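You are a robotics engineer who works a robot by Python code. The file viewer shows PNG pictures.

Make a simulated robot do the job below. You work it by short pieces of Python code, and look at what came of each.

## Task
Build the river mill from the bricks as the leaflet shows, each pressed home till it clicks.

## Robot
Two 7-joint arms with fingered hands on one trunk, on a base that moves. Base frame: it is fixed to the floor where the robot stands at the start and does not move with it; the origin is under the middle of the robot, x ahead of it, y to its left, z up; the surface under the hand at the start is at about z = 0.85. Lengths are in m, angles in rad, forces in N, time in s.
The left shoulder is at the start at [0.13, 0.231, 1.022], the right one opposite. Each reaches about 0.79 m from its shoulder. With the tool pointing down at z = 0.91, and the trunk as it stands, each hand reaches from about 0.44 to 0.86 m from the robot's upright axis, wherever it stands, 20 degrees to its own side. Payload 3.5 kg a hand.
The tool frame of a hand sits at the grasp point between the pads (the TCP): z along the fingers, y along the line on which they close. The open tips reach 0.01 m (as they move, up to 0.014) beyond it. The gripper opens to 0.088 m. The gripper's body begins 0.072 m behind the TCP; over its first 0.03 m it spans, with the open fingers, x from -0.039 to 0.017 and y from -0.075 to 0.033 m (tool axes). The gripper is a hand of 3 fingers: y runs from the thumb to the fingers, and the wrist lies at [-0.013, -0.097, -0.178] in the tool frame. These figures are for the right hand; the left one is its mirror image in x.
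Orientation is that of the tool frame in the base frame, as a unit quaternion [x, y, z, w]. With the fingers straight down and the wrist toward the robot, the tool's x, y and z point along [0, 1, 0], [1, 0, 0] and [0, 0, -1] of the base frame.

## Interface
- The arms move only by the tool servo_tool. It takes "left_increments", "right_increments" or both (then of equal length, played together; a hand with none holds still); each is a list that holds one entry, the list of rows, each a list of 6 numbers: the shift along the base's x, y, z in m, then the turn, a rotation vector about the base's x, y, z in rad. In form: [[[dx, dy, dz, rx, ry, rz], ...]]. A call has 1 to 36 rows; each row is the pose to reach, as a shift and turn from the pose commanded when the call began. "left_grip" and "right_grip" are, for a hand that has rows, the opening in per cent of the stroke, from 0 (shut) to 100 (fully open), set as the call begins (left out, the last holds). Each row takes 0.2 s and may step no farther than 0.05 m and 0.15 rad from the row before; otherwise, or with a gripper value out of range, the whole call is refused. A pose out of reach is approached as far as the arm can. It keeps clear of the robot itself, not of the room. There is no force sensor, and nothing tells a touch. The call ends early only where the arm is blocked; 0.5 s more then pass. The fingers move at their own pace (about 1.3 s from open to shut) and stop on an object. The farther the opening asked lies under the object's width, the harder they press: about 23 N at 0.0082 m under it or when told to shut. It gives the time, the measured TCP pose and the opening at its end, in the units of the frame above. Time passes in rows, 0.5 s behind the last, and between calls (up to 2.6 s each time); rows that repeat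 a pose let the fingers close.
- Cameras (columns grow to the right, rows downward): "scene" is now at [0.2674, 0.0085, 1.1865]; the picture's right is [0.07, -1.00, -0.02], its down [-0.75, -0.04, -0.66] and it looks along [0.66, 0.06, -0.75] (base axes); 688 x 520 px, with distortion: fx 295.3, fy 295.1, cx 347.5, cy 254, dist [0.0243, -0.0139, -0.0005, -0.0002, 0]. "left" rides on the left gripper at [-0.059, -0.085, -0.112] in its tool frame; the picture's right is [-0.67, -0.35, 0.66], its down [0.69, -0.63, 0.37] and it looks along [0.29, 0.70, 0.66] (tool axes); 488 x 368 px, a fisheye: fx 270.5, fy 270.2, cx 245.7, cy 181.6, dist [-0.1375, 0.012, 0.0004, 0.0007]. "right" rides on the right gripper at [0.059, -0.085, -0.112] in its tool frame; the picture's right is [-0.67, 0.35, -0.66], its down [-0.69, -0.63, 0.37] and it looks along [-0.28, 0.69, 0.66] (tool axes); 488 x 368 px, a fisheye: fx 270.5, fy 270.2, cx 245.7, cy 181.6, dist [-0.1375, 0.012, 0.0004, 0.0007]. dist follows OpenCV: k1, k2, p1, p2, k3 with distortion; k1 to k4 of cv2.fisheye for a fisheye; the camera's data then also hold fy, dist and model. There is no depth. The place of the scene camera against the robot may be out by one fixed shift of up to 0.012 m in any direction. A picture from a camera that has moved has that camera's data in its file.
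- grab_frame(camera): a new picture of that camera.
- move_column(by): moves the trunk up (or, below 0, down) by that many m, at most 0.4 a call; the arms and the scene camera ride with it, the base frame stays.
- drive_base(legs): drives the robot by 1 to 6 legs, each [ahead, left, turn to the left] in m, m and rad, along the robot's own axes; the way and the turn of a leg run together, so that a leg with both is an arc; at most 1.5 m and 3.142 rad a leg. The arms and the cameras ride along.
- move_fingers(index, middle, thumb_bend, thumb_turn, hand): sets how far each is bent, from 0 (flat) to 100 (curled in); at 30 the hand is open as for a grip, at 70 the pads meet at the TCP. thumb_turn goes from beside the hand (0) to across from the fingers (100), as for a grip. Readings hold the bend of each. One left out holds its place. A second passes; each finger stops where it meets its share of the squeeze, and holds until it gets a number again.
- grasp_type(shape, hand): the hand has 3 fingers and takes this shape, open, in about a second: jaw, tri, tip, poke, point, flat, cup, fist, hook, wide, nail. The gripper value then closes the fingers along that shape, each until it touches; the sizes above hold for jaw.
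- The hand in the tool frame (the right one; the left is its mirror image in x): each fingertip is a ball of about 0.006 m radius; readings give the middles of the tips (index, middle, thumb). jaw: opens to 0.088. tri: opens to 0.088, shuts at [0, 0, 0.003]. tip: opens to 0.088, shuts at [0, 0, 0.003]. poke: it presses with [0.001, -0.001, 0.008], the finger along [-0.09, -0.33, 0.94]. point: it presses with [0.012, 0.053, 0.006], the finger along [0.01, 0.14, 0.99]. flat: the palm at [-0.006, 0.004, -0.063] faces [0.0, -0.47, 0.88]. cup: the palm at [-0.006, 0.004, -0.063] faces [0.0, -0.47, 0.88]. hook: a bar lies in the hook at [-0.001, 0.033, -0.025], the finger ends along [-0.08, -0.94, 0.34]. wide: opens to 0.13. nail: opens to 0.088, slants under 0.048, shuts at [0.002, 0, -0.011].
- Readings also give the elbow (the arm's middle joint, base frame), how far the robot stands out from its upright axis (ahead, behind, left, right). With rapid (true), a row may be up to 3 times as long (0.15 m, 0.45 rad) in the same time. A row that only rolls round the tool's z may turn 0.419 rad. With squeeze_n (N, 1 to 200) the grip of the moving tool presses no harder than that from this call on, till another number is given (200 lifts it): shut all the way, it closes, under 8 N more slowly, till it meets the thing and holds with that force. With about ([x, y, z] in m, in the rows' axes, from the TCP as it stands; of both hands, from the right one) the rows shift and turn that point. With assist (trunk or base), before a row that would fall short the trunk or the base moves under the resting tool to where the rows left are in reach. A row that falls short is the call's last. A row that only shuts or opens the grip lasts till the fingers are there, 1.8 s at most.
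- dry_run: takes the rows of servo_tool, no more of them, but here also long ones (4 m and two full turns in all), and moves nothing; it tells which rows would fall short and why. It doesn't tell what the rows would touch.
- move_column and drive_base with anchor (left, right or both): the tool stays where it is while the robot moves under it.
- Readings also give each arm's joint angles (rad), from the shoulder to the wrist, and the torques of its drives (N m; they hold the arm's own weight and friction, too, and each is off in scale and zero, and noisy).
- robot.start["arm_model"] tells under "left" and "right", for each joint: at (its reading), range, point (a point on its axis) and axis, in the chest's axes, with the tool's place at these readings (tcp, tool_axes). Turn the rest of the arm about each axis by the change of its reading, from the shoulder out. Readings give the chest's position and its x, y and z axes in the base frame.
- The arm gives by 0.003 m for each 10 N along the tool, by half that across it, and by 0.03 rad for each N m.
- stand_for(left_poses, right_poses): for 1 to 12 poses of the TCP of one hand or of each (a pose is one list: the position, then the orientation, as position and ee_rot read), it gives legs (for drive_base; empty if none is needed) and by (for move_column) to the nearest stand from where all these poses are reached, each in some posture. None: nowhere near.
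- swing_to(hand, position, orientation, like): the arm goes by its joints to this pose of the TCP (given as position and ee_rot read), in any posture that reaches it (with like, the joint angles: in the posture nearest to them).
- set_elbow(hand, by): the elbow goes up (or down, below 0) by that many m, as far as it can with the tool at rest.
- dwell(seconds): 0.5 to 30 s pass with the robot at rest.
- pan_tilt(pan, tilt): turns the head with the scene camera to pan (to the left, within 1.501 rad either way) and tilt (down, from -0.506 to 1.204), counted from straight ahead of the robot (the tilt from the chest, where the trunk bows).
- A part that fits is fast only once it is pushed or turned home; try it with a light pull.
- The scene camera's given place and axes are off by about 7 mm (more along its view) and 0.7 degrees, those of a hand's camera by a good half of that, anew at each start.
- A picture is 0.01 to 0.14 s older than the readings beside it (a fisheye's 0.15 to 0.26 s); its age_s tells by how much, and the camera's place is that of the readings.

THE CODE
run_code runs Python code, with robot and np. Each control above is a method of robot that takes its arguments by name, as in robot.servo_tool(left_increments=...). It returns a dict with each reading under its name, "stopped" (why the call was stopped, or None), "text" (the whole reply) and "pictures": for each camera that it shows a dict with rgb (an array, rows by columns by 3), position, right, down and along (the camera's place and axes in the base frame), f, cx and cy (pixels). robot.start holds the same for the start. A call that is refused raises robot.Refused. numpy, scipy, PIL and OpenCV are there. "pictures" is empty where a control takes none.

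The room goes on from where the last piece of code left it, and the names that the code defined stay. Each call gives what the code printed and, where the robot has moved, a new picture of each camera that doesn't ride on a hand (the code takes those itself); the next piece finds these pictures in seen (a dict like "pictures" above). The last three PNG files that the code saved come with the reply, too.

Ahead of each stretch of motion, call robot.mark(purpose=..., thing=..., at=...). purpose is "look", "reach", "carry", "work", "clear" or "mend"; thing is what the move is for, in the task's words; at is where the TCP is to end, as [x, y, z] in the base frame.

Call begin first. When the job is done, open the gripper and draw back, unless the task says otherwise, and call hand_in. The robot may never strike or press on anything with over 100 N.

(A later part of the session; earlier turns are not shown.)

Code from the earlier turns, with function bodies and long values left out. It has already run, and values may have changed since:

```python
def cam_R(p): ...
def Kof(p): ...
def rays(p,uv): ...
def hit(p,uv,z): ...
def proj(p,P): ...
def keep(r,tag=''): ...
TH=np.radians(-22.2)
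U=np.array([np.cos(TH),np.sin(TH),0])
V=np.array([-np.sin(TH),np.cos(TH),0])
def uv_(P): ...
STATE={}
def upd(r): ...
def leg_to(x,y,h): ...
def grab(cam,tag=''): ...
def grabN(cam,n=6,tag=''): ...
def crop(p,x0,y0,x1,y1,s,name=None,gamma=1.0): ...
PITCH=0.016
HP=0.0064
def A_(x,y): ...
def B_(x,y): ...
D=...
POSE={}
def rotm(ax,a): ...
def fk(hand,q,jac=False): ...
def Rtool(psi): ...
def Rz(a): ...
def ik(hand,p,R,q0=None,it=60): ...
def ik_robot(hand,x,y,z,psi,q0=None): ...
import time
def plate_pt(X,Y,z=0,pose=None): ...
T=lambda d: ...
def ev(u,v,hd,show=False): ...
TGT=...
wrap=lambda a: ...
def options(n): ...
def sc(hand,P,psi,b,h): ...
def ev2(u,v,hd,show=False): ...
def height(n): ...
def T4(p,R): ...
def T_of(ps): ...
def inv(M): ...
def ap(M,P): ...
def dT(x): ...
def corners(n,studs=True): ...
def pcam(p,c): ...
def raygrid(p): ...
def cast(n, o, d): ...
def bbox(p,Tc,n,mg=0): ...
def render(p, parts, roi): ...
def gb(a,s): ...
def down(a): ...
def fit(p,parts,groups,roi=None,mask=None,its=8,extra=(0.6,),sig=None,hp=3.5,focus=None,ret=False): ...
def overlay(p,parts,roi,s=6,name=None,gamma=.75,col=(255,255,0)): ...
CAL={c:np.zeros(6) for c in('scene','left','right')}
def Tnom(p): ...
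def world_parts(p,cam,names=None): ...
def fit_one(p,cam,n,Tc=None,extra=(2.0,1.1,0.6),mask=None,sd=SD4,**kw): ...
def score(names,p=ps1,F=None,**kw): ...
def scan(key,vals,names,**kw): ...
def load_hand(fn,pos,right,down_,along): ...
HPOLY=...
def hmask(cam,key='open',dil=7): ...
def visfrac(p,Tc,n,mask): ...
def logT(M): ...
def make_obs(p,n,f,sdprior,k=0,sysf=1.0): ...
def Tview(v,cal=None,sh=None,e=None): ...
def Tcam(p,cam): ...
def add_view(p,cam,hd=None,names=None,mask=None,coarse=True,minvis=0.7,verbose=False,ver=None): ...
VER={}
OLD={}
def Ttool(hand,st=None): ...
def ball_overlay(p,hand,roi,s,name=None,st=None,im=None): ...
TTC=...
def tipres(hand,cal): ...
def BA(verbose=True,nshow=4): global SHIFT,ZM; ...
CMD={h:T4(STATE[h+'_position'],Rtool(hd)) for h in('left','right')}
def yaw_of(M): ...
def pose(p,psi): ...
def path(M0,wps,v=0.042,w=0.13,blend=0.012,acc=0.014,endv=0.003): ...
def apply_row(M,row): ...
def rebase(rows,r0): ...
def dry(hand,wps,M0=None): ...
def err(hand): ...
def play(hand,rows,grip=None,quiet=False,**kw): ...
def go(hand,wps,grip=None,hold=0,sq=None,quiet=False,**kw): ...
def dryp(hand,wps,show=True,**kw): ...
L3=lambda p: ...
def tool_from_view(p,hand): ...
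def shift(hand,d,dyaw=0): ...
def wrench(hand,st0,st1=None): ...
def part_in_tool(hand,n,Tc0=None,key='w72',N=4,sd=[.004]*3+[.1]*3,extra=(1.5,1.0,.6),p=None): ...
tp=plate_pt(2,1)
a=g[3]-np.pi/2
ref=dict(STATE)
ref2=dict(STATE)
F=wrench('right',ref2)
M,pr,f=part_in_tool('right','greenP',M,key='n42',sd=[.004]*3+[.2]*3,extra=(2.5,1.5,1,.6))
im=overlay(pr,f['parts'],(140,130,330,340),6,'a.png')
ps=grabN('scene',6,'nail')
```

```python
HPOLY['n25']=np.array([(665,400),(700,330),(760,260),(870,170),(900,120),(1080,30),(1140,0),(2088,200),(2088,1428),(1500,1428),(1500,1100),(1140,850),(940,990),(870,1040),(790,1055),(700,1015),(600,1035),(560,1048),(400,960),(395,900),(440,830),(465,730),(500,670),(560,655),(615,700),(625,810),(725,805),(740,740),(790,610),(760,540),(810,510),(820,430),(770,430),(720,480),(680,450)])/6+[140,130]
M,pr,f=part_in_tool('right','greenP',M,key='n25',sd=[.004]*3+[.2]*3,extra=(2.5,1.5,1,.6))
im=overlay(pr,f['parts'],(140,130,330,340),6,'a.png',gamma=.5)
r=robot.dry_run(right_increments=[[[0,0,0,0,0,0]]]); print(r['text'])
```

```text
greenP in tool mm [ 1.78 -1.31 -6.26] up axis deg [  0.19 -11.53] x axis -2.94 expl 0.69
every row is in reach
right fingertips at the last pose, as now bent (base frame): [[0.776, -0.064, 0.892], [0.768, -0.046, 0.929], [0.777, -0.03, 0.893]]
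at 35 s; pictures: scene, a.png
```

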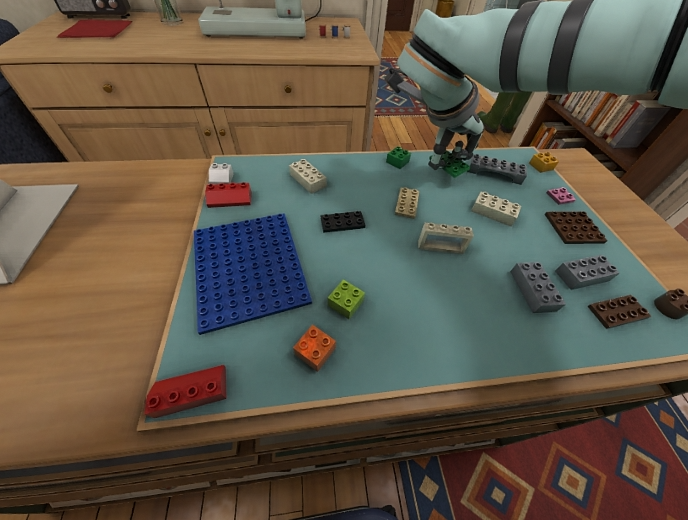

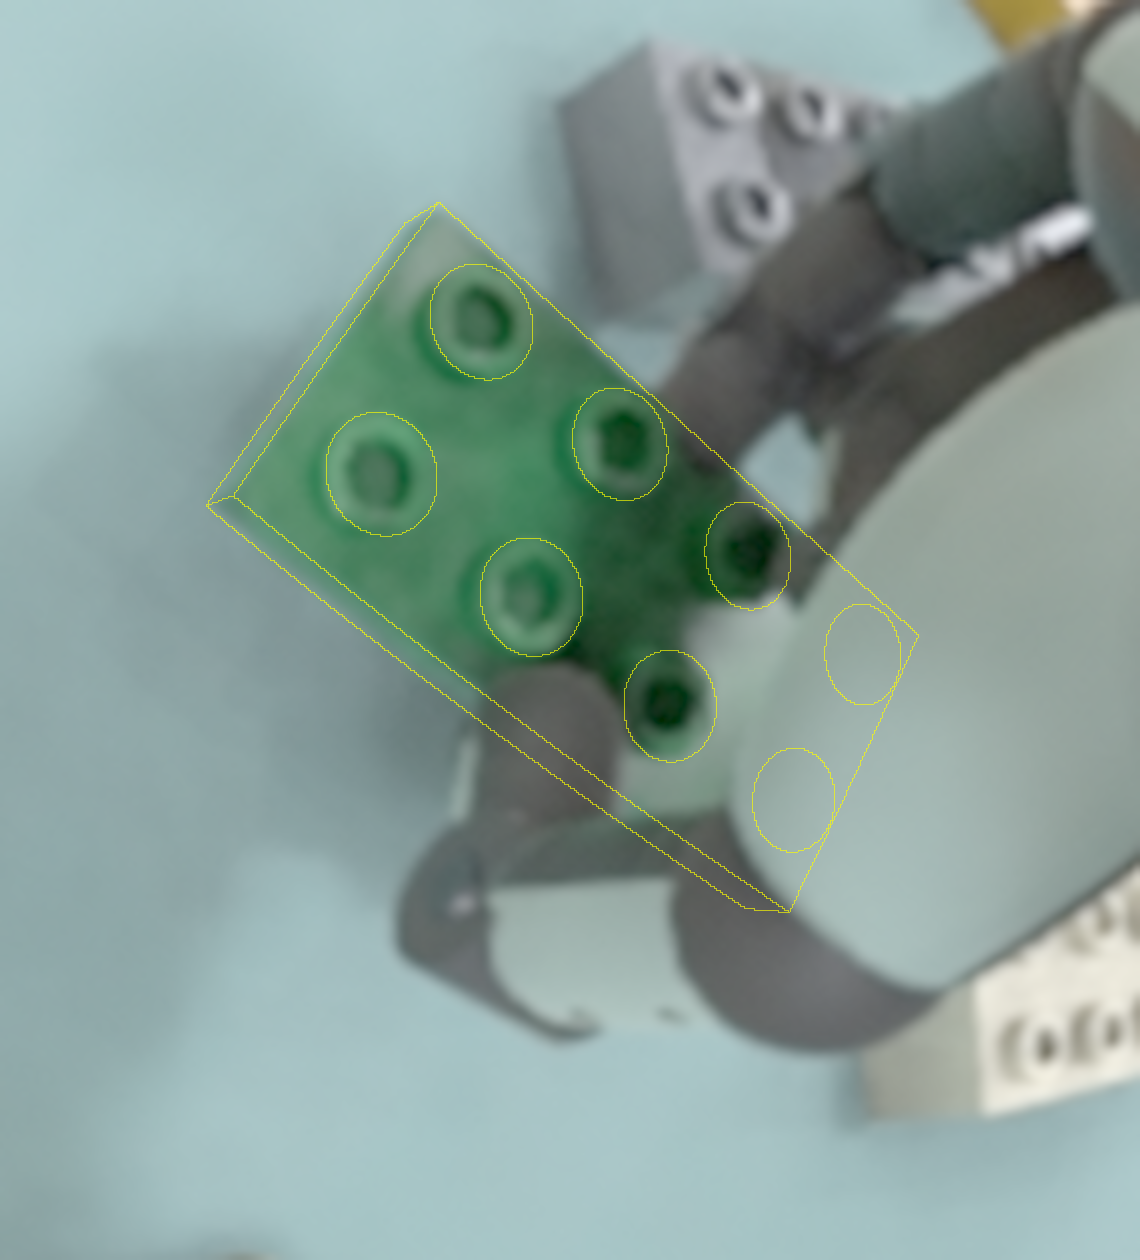

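```python
def stand_T(u,v,hd): return T4(u*U+v*V,Rz(T(hd)))
def cur_stand():
    x,y,h=STATE['robot x, y, heading']; return T4([x,y,0],Rz(h))
def dry_at(hand,S,wps):
    Mv=cur_stand()@inv(S); return dry(hand,[Mv@M for M in wps])['text'].split('\n')[0]
t0=time.time(); S=cur_stand()
for d in(-60,-75,-90):
    print('psi',d,'y=-0.1..0.15')
    for x in(0.62,0.56,0.5,0.44):
        s=''
        for y in np.arange(-.1,.16,.05):
            t=dry('right',[S@pose([x,y,0.93],np.radians(d)),S@pose([x,y,0.86],np.radians(d))])['text']
            s+='#' if t.startswith('every') else ('b' if 'body' in t else '.')
        print('  ',x,s)
print(time.time()-t0, uv_(plate_pt(2,1)),uv_(plate_pt(7,1)),uv_(plate_pt(7,4)))
for n in POSE: print(n,uv_(POSE[n][:3])[0,:2],np.degrees(wrap(POSE[n][3]-TH)).round(1))
```

```text
psi -60 y=-0.1..0.15
   0.62 ####bb
   0.56 ####bb
   0.5 ####bb
   0.44 ####bb
psi -75 y=-0.1..0.15
   0.62 ###bbb
   0.56 ####bb
   0.5 ####bb
   0.44 ####bb
psi -90 y=-0.1..0.15
   0.62 ##bbbb
   0.56 ###bbb
   0.5 ####bb
   0.44 ####bb
33.3891077041626 [[0.6096 0.6309 0.8655]] [[0.5313 0.6146 0.8655]] [[0.5411 0.5676 0.8655]]
base [0.5724 0.5742] -168.2
black [0.6416 0.442 ] -86.5
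creamA [0.7492 0.4891] 31.8
redF [0.7076 0.6129] -88.8
white [0.7609 0.6321] -94.6
redN [0.4227 0.6173] 98.4
orange [0.4488 0.4953] -42.2
lime [0.5044 0.4549] -41.9
green22 [0.7933 0.3197] -46.8
greenP [0.7368 0.2482] 19.3
tan [0.677  0.3319] -21.5
window [0.5802 0.3075] -103.9
creamB [0.6443 0.1968] -128.3
arch [0.7461 0.1474] -117.0
yellow [0.7608 0.045 ] -77.9
pink [0.6721 0.0612] -82.5
brown44 [0.5995 0.0833] -94.4
greyA [0.498  0.2105] -2.0
greyB [0.5131 0.1284] -82.7
brownP [0.456  0.1186] -83.7
round [0.4544 0.0458] -71.3
at 35 s; pictures: scene
```

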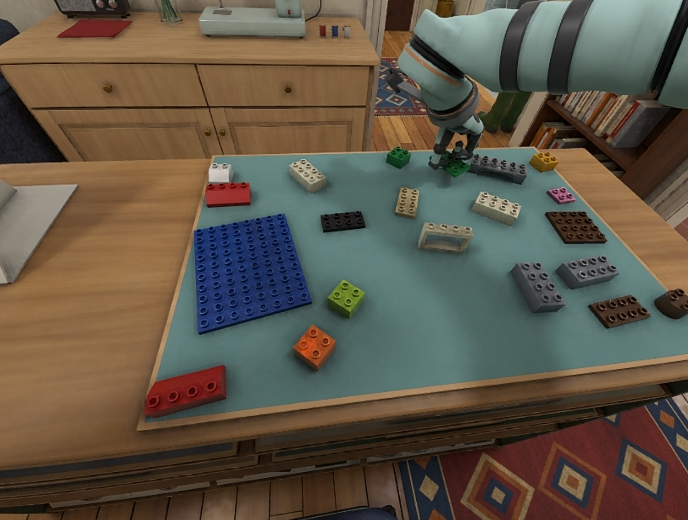

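```python
robot.mark(purpose="mend",thing="green 2x4 plate",at=L3(CMD['right'][:3,3]+[0,0,-.03]))
go('right',[shift('right',[0,0,-0.029])],v=0.012,acc=0.006); print(STATE['right_fingertips'],wrench('right',ref2))
play('right',[[0,0,-0.0005,0,0,0],[0,0,-0.001,0,0,0],[0,0,-0.0015,0,0,0]],grip=32,squeeze_n=5); print(STATE['right_fingertips'],wrench('right',ref2),STATE['right_bend'])
M,pr,f=part_in_tool('right','greenP',T4([0.0006,-0.0008,-0.0056],np.diag([1.,-1,-1])),key='n25',sd=[.004]*3+[.2]*3,extra=(2.5,1.5,1,.6))
im=overlay(pr,f['parts'],(140,130,330,340),6,'a.png',gamma=.5)
```

```text
t36.1 right cmd [ 0.7759 -0.0498  0.8531] psi -70.7 err [-2.32  4.19  2.33  0.35  0.22  0.16] gap 0.0204 elbow z 1.1192
[[0.0017, 0.0153, -0.0112], [-0.0069, -0.0027, -0.0473], [0.0016, -0.0188, -0.0106]] [-0.921   5.5344  8.5804]
t37.4 right cmd [ 0.7759 -0.0498  0.8516] psi -70.7 err [-1.02  1.89  1.33  0.12  0.23  0.05] gap 0.0296 elbow z 1.118
[[0.0012, 0.0204, -0.0115], [-0.0066, -0.0023, -0.0401], [0.0008, -0.0208, -0.0109]] [-2.0502  1.4772  4.6047] [67.0, 93.0, 50.0, 100.0]
greenP in tool mm [ 1.31 -0.09 -5.26] up axis deg [-0.08 -1.16] x axis -1.63 expl 0.79
at 38 s; pictures: scene, a.png
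```

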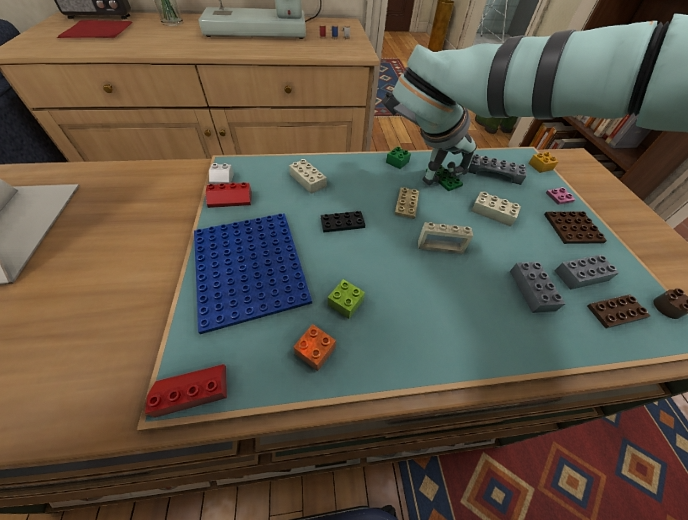

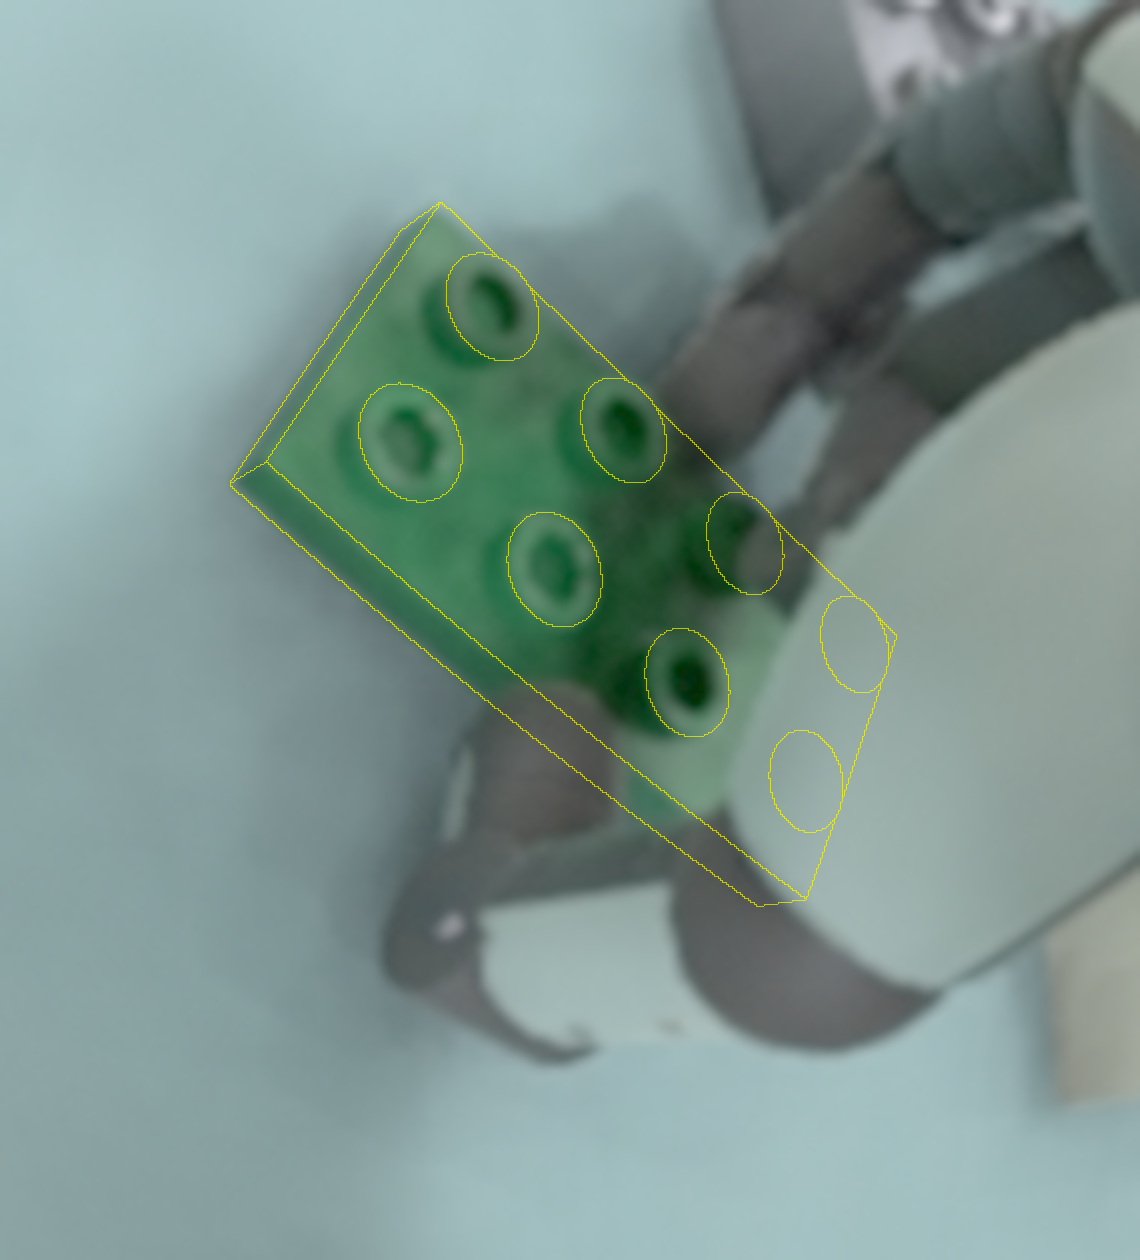

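```python
robot.mark(purpose="carry",thing="green 2x4 plate",at=L3(tp+[0,0,-.002]))
go('right',[shift('right',[0,0,0.025])],v=0.008,acc=0.004); print(STATE['right_fingertips'],wrench('right',ref2),STATE['right_bend'])
M,pr,f=part_in_tool('right','greenP',M,key='n25',sd=[.004]*3+[.2]*3,extra=(2.5,1.5,1,.6))
im=overlay(pr,f['parts'],(140,130,330,340),6,'a.png',gamma=.5)
```

```text
t39.7 right cmd [ 0.7759 -0.0498  0.8766] psi -70.7 err [-2.02  0.99 -0.47  0.24  0.34  0.16] gap 0.0287 elbow z 1.1291
[[0.0014, 0.02, -0.0114], [-0.0066, -0.0023, -0.0401], [0.0008, -0.0208, -0.0109]] [-0.4889  1.1441  1.0479] [68.0, 93.0, 50.0, 100.0]
greenP in tool mm [-1.85 -1.24 -5.17] up axis deg [18.18  4.86] x axis 13.76 expl 0.18
at 40 s; pictures: scene, a.png
```

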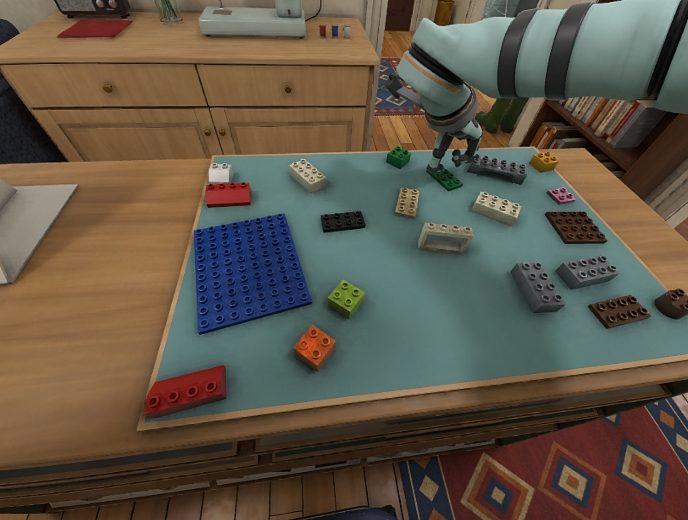

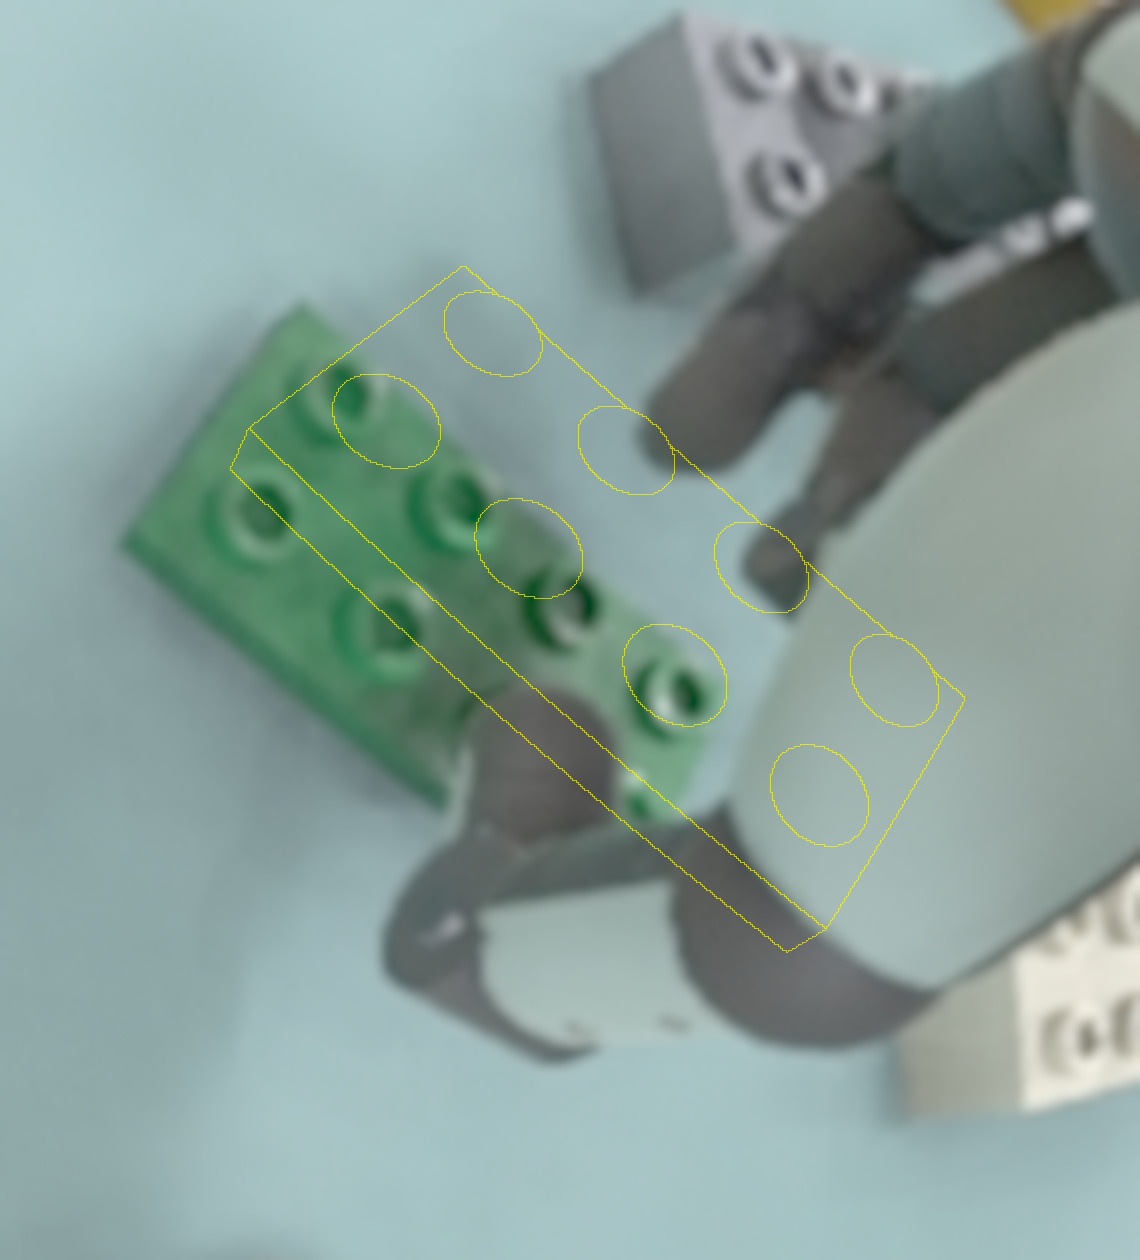

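```python
def moved(n):
    k=n+VER.get(n,''); OLD[k]=POSE[n].copy(); VER[n]=str(int(VER.get(n,'0'))+1)
moved('greenP'); moved('arch'); ps=grabN('scene',6,'after miss2')
add_view(pr,'right',mask=hmask('right','n25',9),coarse=False,minvis=0.3,verbose=True,names=['greenP','arch','green22','creamB','greyB','brownP','round','greyA'])
add_view(ps,'scene',coarse=False); BA(False,nshow=2); print(POSE['greenP']-OLD['greenP1'],POSE['arch']-OLD['arch'])
Mt=tool_from_view(pr,'right'); print('seen',Mt[:3,3],'cmd',CMD['right'][:3,3],np.degrees(yaw_of(Mt)-yaw_of(CMD['right'])))
for n in('greenP','arch'):
    print(n,(ap(inv(Mt)@T_of(POSE[n]),corners(n,False)[4:])*1e3).round(1).tolist())
crop(pr,190,150,300,290,9,'a.png',.45); crop(ps,420,135,490,200,14,'b.png',.5);
```

```text
greenP [2.2 3.1 3.8 1.5 0.7 0.2] 0.59
   green22 [-0.6  0.6  2.5 -1.5 -0.9 -0.2] 0.76
   creamB [-2.  -1.5 -0.6 -0.1 -0.2 -0.4] 0.96
   greyB [-0.5 -4.7 -2.5 -0.1  0.5 -1.8] 0.96
   brownP [-1.7  1.4 -0.4  0.7 -0.1 -3.2] 0.74
 view 13 right 4 e [ 0.58 -0.17  0.24  0.09  0.02 -0.12] chi med 1.7 []
 view 14 scene 20 e [-0.41  0.11 -0.09  0.01 -0.02  0.02] chi med 0.1 ['window']
shift [8.43 5.81 2.51] ZM 0.8588 +- 0.0007
[ 0.0011 -0.0006  0.      0.0156] [ 0.0002 -0.0001  0.     -0.012 ]
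seen [ 0.7756 -0.0485  0.8759] cmd [ 0.7759 -0.0498  0.8766] 0.20527748698832846
greenP [[-29.8, 17.0, 10.8], [34.2, 16.3, 10.4], [33.8, -15.7, 10.5], [-30.2, -15.0, 10.9]]
arch [[0.4, 53.9, -2.2], [-70.0, 119.2, -1.9], [-48.2, 142.7, -2.1], [22.2, 77.4, -2.4]]
at 40 s; pictures: a.png, b.png
```

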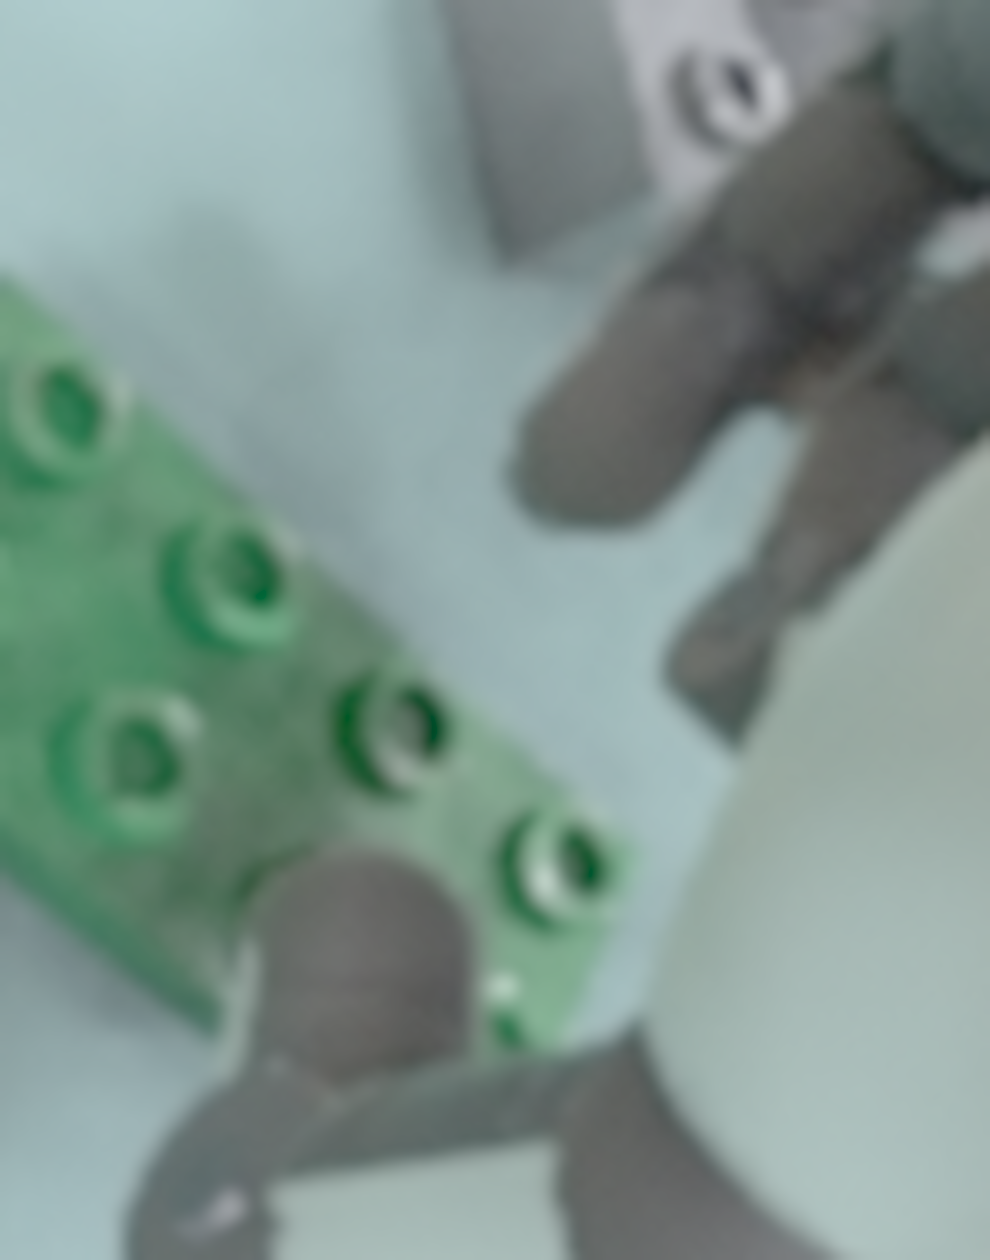

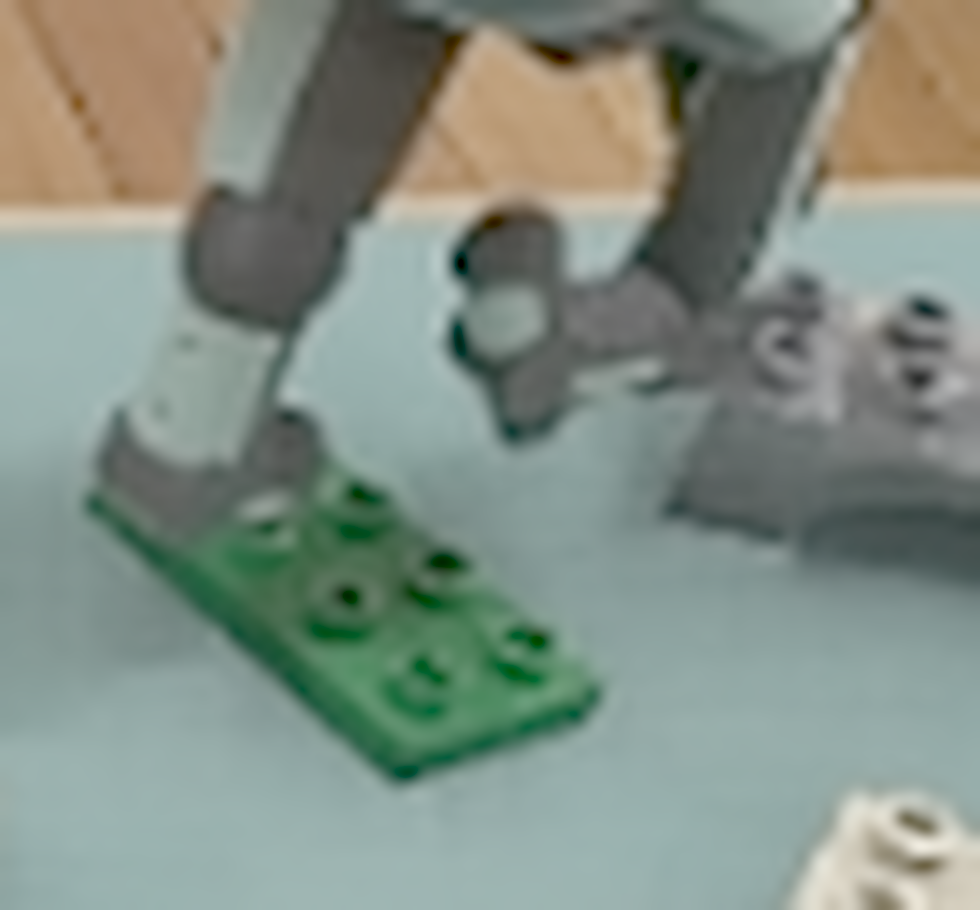

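```python
g=POSE['greenP']; a=g[3]-np.pi/2; off=CMD['right'][:3,3]-Mt[:3,3]; off[2]=0
pg=g[:3]-Rtool(a)@[0.001,-0.0003,0]+off; pg[2]=0.8521
robot.mark(purpose="reach",thing="green 2x4 plate",at=L3(pg))
go('right',[pose(pg+[0,0,.012],a),pose(pg,a)],grip=44,v=0.006,acc=0.003,endv=0.002); print(STATE['right_fingertips'],wrench('right',ref2))
play('right',np.zeros((3,6)),grip=27,squeeze_n=5); print(STATE['right_fingertips'],wrench('right',ref2),STATE['right_bend'])
M,pr,f=part_in_tool('right','greenP',T4([0.001,-0.0003,-0.0056],np.diag([1.,-1,-1])),key='n25',sd=[.004]*3+[.2]*3,extra=(2.5,1.5,1,.6))
im=overlay(pr,f['parts'],(140,130,330,340),6,'a.png',gamma=.5)
```

```text
t41.2 right cmd [ 0.7768 -0.0508  0.8521] psi -69.8 err [-1.68  0.48  1.1  -0.23  0.    0.18] gap 0.0389 elbow z 1.1183
[[0.0017, 0.0249, -0.011], [-0.0066, -0.0023, -0.0401], [0.0013, -0.0253, -0.0108]] [-2.0884  0.6596  5.1228]
t42.3 right cmd [ 0.7768 -0.0508  0.8521] psi -69.8 err [-1.28  0.48  0.6  -0.11  0.    0.18] gap 0.0268 elbow z 1.119
[[0.0014, 0.018, -0.011], [-0.0066, -0.0023, -0.0401], [0.0017, -0.0192, -0.0119]] [-0.8535  0.1393  4.1577] [71.0, 94.0, 50.0, 100.0]
greenP in tool mm [ 1.05 -0.73 -8.41] up axis deg [ 1.02 -8.94] x axis -0.26 expl 0.70
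at 42 s; pictures: scene, a.png
```

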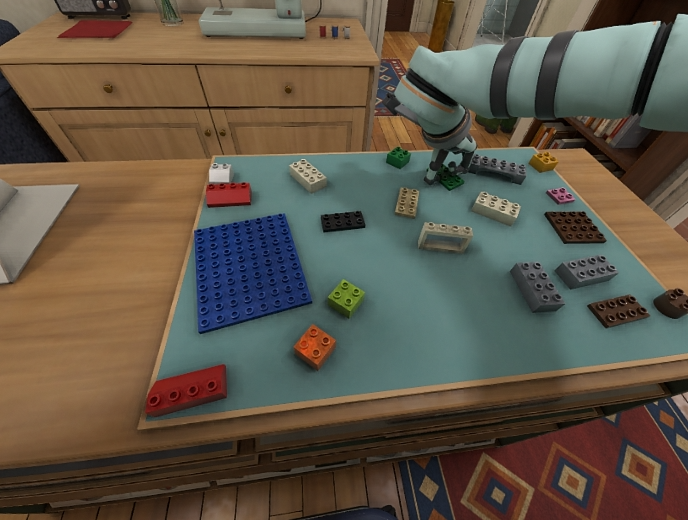

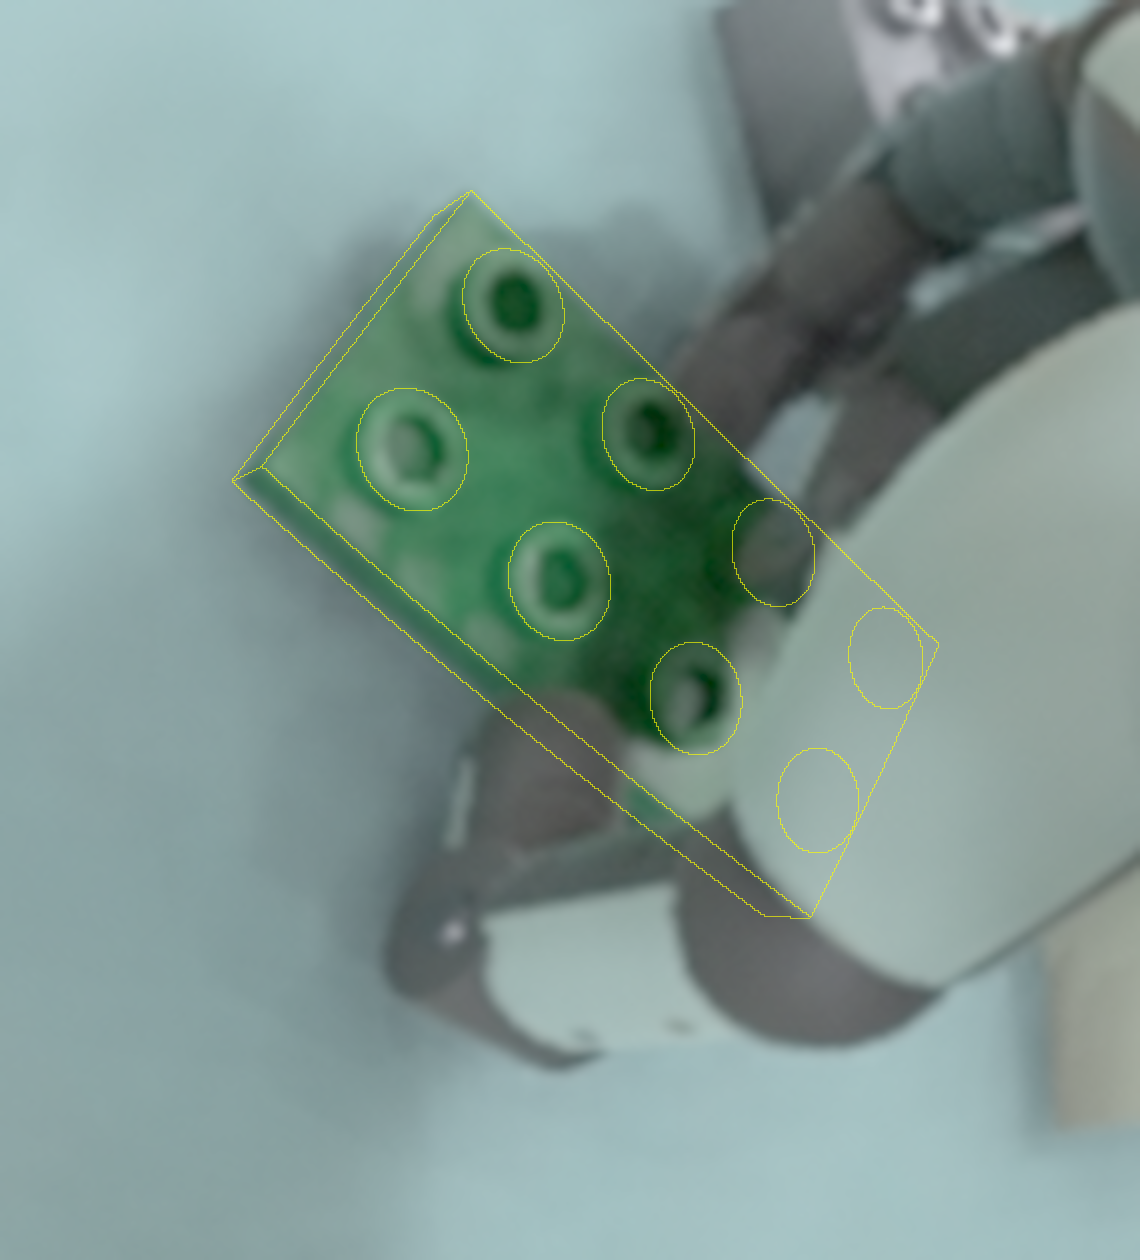

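```python
robot.mark(purpose="carry",thing="green 2x4 plate",at=L3(tp+[0,0,-.002]))
go('right',[shift('right',[0,0,0.025])],v=0.008,acc=0.004); print(STATE['right_fingertips'],wrench('right',ref2),STATE['right_bend'])
M,pr,f=part_in_tool('right','greenP',M,key='n25',sd=[.004]*3+[.2]*3,extra=(2.5,1.5,1,.6))
im=overlay(pr,f['parts'],(140,130,330,340),6,'a.png',gamma=.5)
```

```text
t43.8 right cmd [ 0.7768 -0.0508  0.8771] psi -69.8 err [-0.38 -0.62 -1.6  -0.11  0.    0.18] gap 0.0233 elbow z 1.1294
[[0.0016, 0.0161, -0.0101], [-0.007, -0.0029, -0.0415], [0.0017, -0.0192, -0.0119]] [-0.4039  0.9336  0.9722] [71.0, 95.0, 50.0, 100.0]
greenP in tool mm [ 1.28 -0.95 -6.46] up axis deg [-1.02 -8.81] x axis -1.31 expl 0.70
at 44 s; pictures: scene, a.png
```

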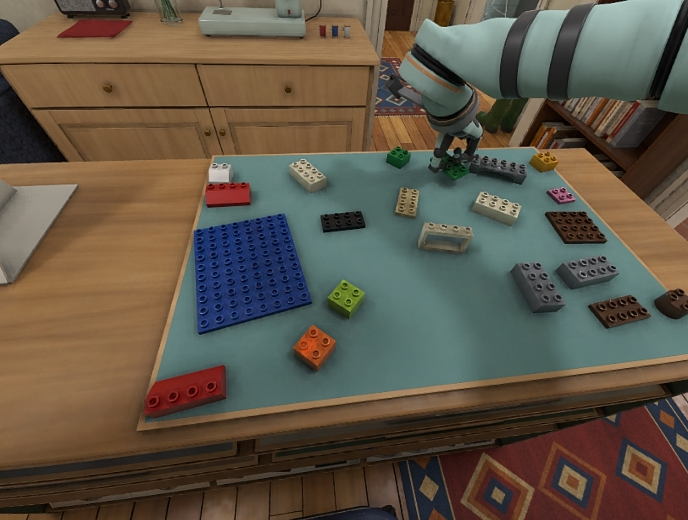

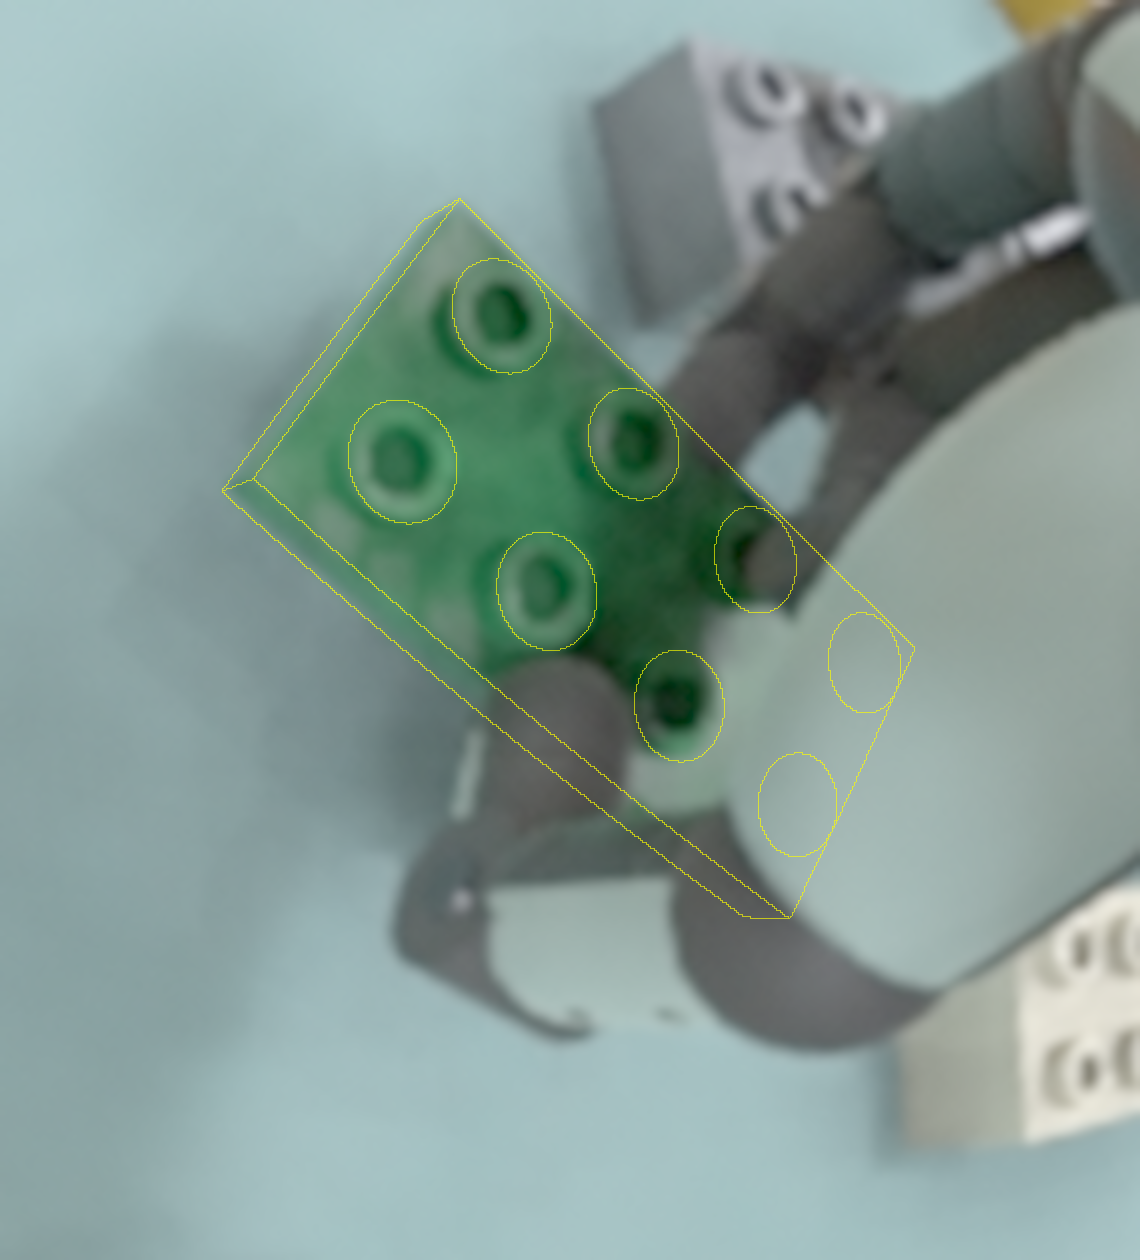

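```python
HELD=M.copy(); S1=stand_T(0.05,0.585,2); psiY=wrap(POSE['base'][3]+np.pi/2); tp=plate_pt(2,1)
print(dry_at('right',S1,[pose(tp+[0,0,.07],psiY),pose(tp+[0,0,-.005],psiY)]))
def drive(S):
    S0=cur_stand(); leg=leg_to(S[0,3],S[1,3],np.arctan2(S[1,0],S[0,0])); r=upd(robot.drive_base(legs=[leg]))
    for h in CMD: CMD[h]=cur_stand()@inv(S0)@CMD[h]
    print('drive',np.round(leg,3),r['stopped'],uv_(cur_stand()[:3,3])[0,:2],round(np.degrees(STATE['robot x, y, heading'][2]-TH),2),[err(h).round(1) for h in CMD])
pre=cur_stand()@inv(S1)@pose(tp+[0,0,.05],psiY)
wp=[shift('right',[0,0,0.05]),T4(pre[:3,3]+[0,-0.05,0.025],pre[:3,:3]),pre]
t=dryp('right',wp)
if t.startswith('every'):
    go('right',wp,v=0.035,acc=0.01); drive(S1)
    pr=grabN('right',5,'greenP over'); ps=grabN('scene',5,'greenP over')
    C=TTC['right']@dT(CAL['right'])
    overlay(pr,world_parts(pr,'right',['base','redF','redN','lime','orange','black'])+[('greenP',inv(C)@HELD)],(0,0,488,368),3,'a.png')
```

```text
every row is in reach
13 rows: every row is in reach
t47.3 right cmd [0.7771 0.2577 0.9152] psi -79.6 err [-0.37  1.17 -0.53  0.1  -0.13  0.29] gap 0.0221 elbow z 1.1472
drive [-0.009  0.086  0.023] None [0.0507 0.5825] 2.03 [array([-0.2,  2.8,  1.4,  0. ,  0.2,  0.1]), array([ 0.7,  2.8, -0.5,  0.1, -0.1,  0.3])]
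at 50 s; pictures: scene, a.png
```

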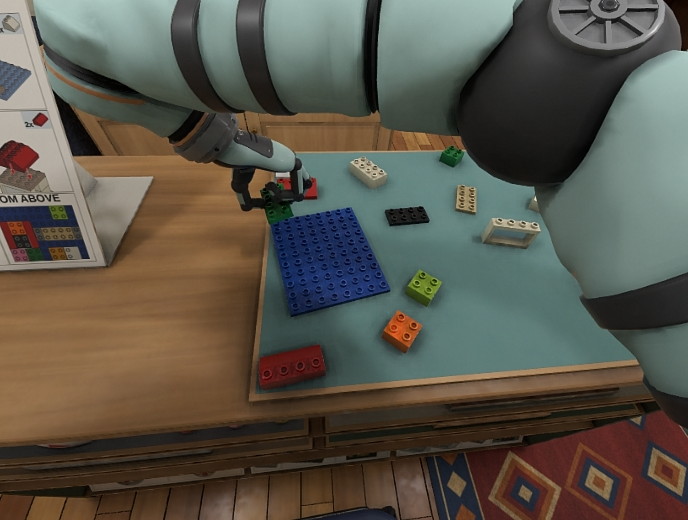

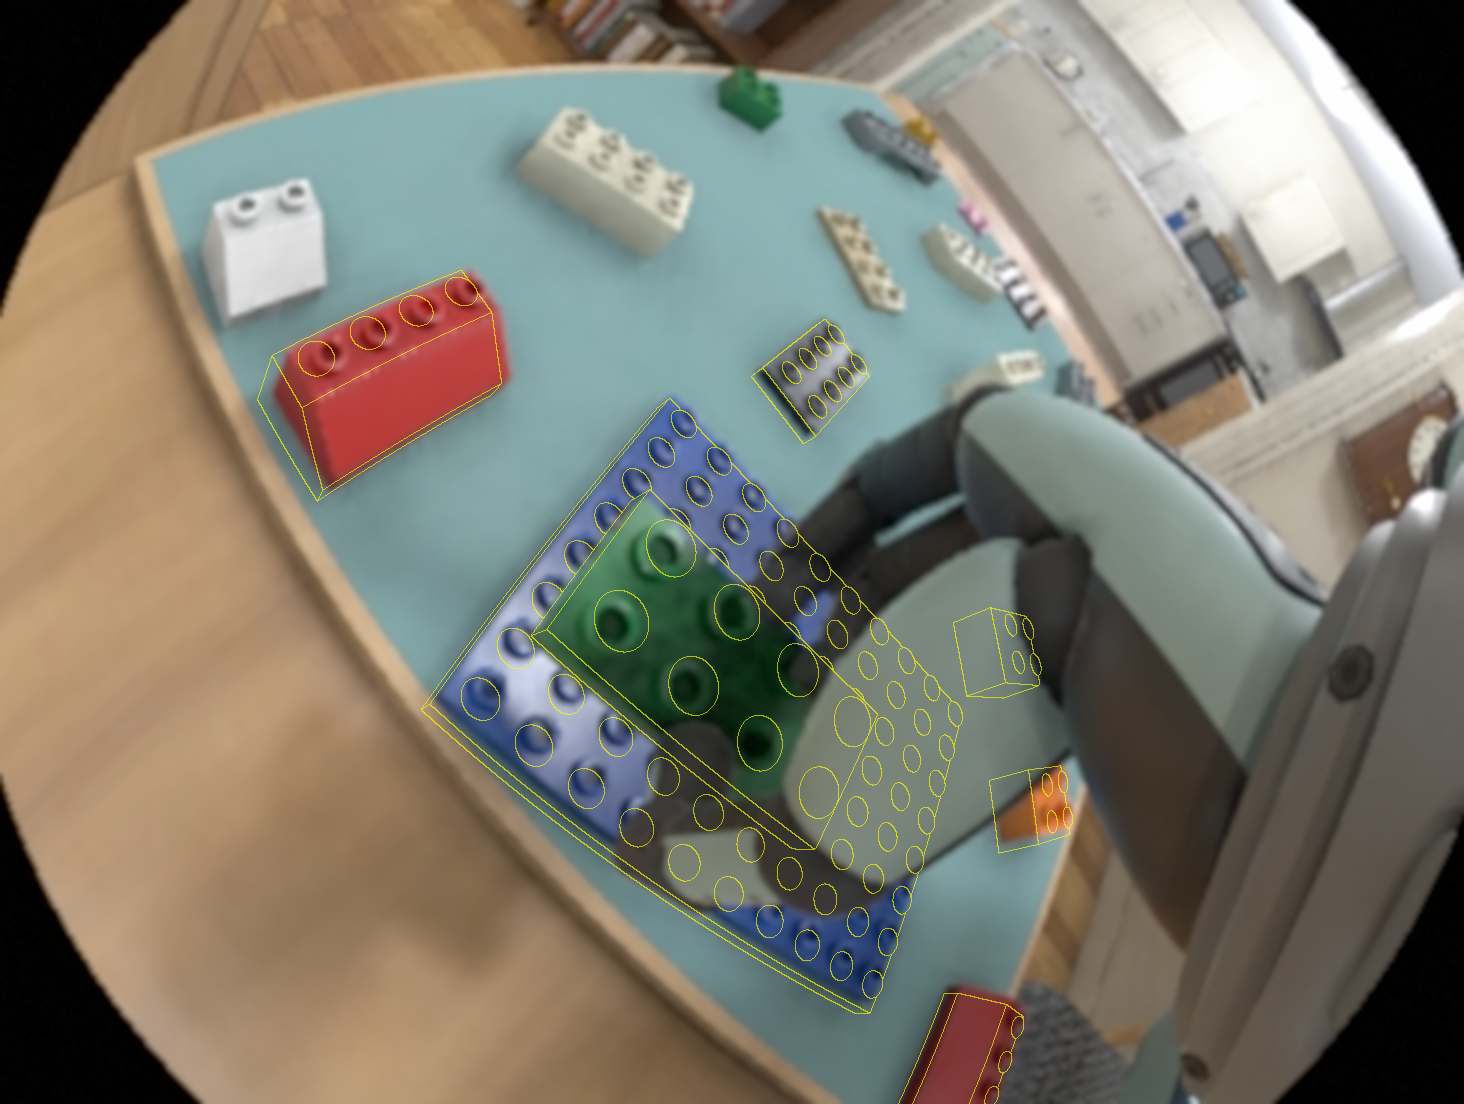

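```python
ASM={}  # name -> transform in the base plate's frame
def seat(n,k=0):
    X,Y,z,yw,_=TGT[n]; return T4([(X-5)*PITCH,(Y-4)*PITCH,HP+z],Rz(np.radians(yw+k)))
def nearest_sym(n,Mrel):
    k,nx,ny=D[n][:3]; sym=[0] if k=='slope' else ([0,90,180,270] if nx==ny else [0,180])
    return min(sym,key=lambda s:abs(wrap(np.arctan2(Mrel[1,0],Mrel[0,0])-np.radians(TGT[n][3]+s))))
def rel_str(E): 
    v=logT(E); return f"dXYZ {(v[:3]*1e3).round(2)} rot {np.degrees(v[3:]).round(2)}"
LAST={}
def measure(hand,n,key,Tw=None,N=5,p=None,free=0.2,show='a.png',extra=(1.8,1.0,0.6),basesd=None,others=()):
    """held part (or, with Tw, a part at about that world pose) against its seat; everything in the plate's axes"""
    global HELD
    p=p or grabN(hand,N,'measure '+n); C=TTC[hand]@dT(CAL[hand]); Tw_c=Tcam(p,hand); Ti=inv(Tw_c); Tb=Ti@T_of(POSE['base'])
    Tp=inv(C)@HELD if Tw is None else Ti@Tw
    parts=[('base',Tb)]+[(m,Tb@A) for m,A in ASM.items() if m!=n]+[(n,Tp)]; k=len(parts)-1
    S0=T4(seat(n)[:3,3],np.eye(3)); mask=hmask(hand,key,9)
    if Tw is not None:
        f=fit(p,parts,[dict(idx=list(range(k+1)),T=Tb@S0,sd=[.003,.003,.0015,.002,.002,.02])],mask=mask,extra=extra[:2],its=5); parts=f['parts']; Tb=parts[0][1]; Tp=parts[k][1]
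    f=fit(p,parts,[dict(idx=list(range(k)),T=Tb@S0,sd=basesd or [.003,.003,.0015,.002,.002,.02]),dict(idx=[k],T=Tp,sd=[.003]*3+[free,free,.1])],mask=mask,extra=extra,its=7)
    Tb=f['parts'][0][1]; Tp=f['parts'][k][1]; Mrel=inv(Tb)@Tp; s=nearest_sym(n,Mrel)
    E=inv(S0)@Mrel@T4([0,0,0],seat(n,s)[:3,:3].T)
    if Tw is None: HELD=C@Tp
    LAST.update(p=p,f=f,E=E,Tb_tool=C@Tb,Tp_tool=C@Tp,S0=S0,s=s,Mrel=Mrel,Tb_world=Tw_c@Tb,n=n)
    print(n,'vs seat',rel_str(E),f"expl {f['expl']:.2f}",'sd mm',(f['sd'][:,:3]*1e3).round(2).tolist(),'| base shift',(f['groups'][0]['x']*[1e3,1e3,1e3,57.3,57.3,57.3]).round(1))
    if Tw is None: print('   in tool',(HELD[:3,3]*1e3).round(2),'tilt',np.degrees(HELD[:2,2]).round(1))
    if show:
        c=pcam(p,Tp[:3,3])[0].astype(int); x0=int(np.clip(c[0]-110,0,268)); y0=int(np.clip(c[1]-95,0,178)); overlay(p,f['parts'],(x0,y0,x0+220,y0+190),6,show,gamma=.55)
    return E
E=measure('right','greenP','n25',p=pr)
Ti=inv(Tcam(ps,'scene')); Tb=Ti@T_of(POSE['base']); parts=[('base',Tb),('greenP',Tb@LAST['Mrel'])]
overlay(ps,parts,(225,160,400,325),7,'b.png',gamma=.6);
```

```text
greenP vs seat dXYZ [-1.75 -4.94 56.29] rot [11.05 -2.59  1.21] expl 0.72 sd mm [[0.06, 0.11, 0.17], [0.15, 0.25, 0.37]] | base shift [ 0.8  5.  -1.7 -0.1 -0.1 -0. ]
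   in tool [ 0.58 -0.51 -5.31] tilt [  2.6 -10.9]
at 50 s; pictures: a.png, b.png
```

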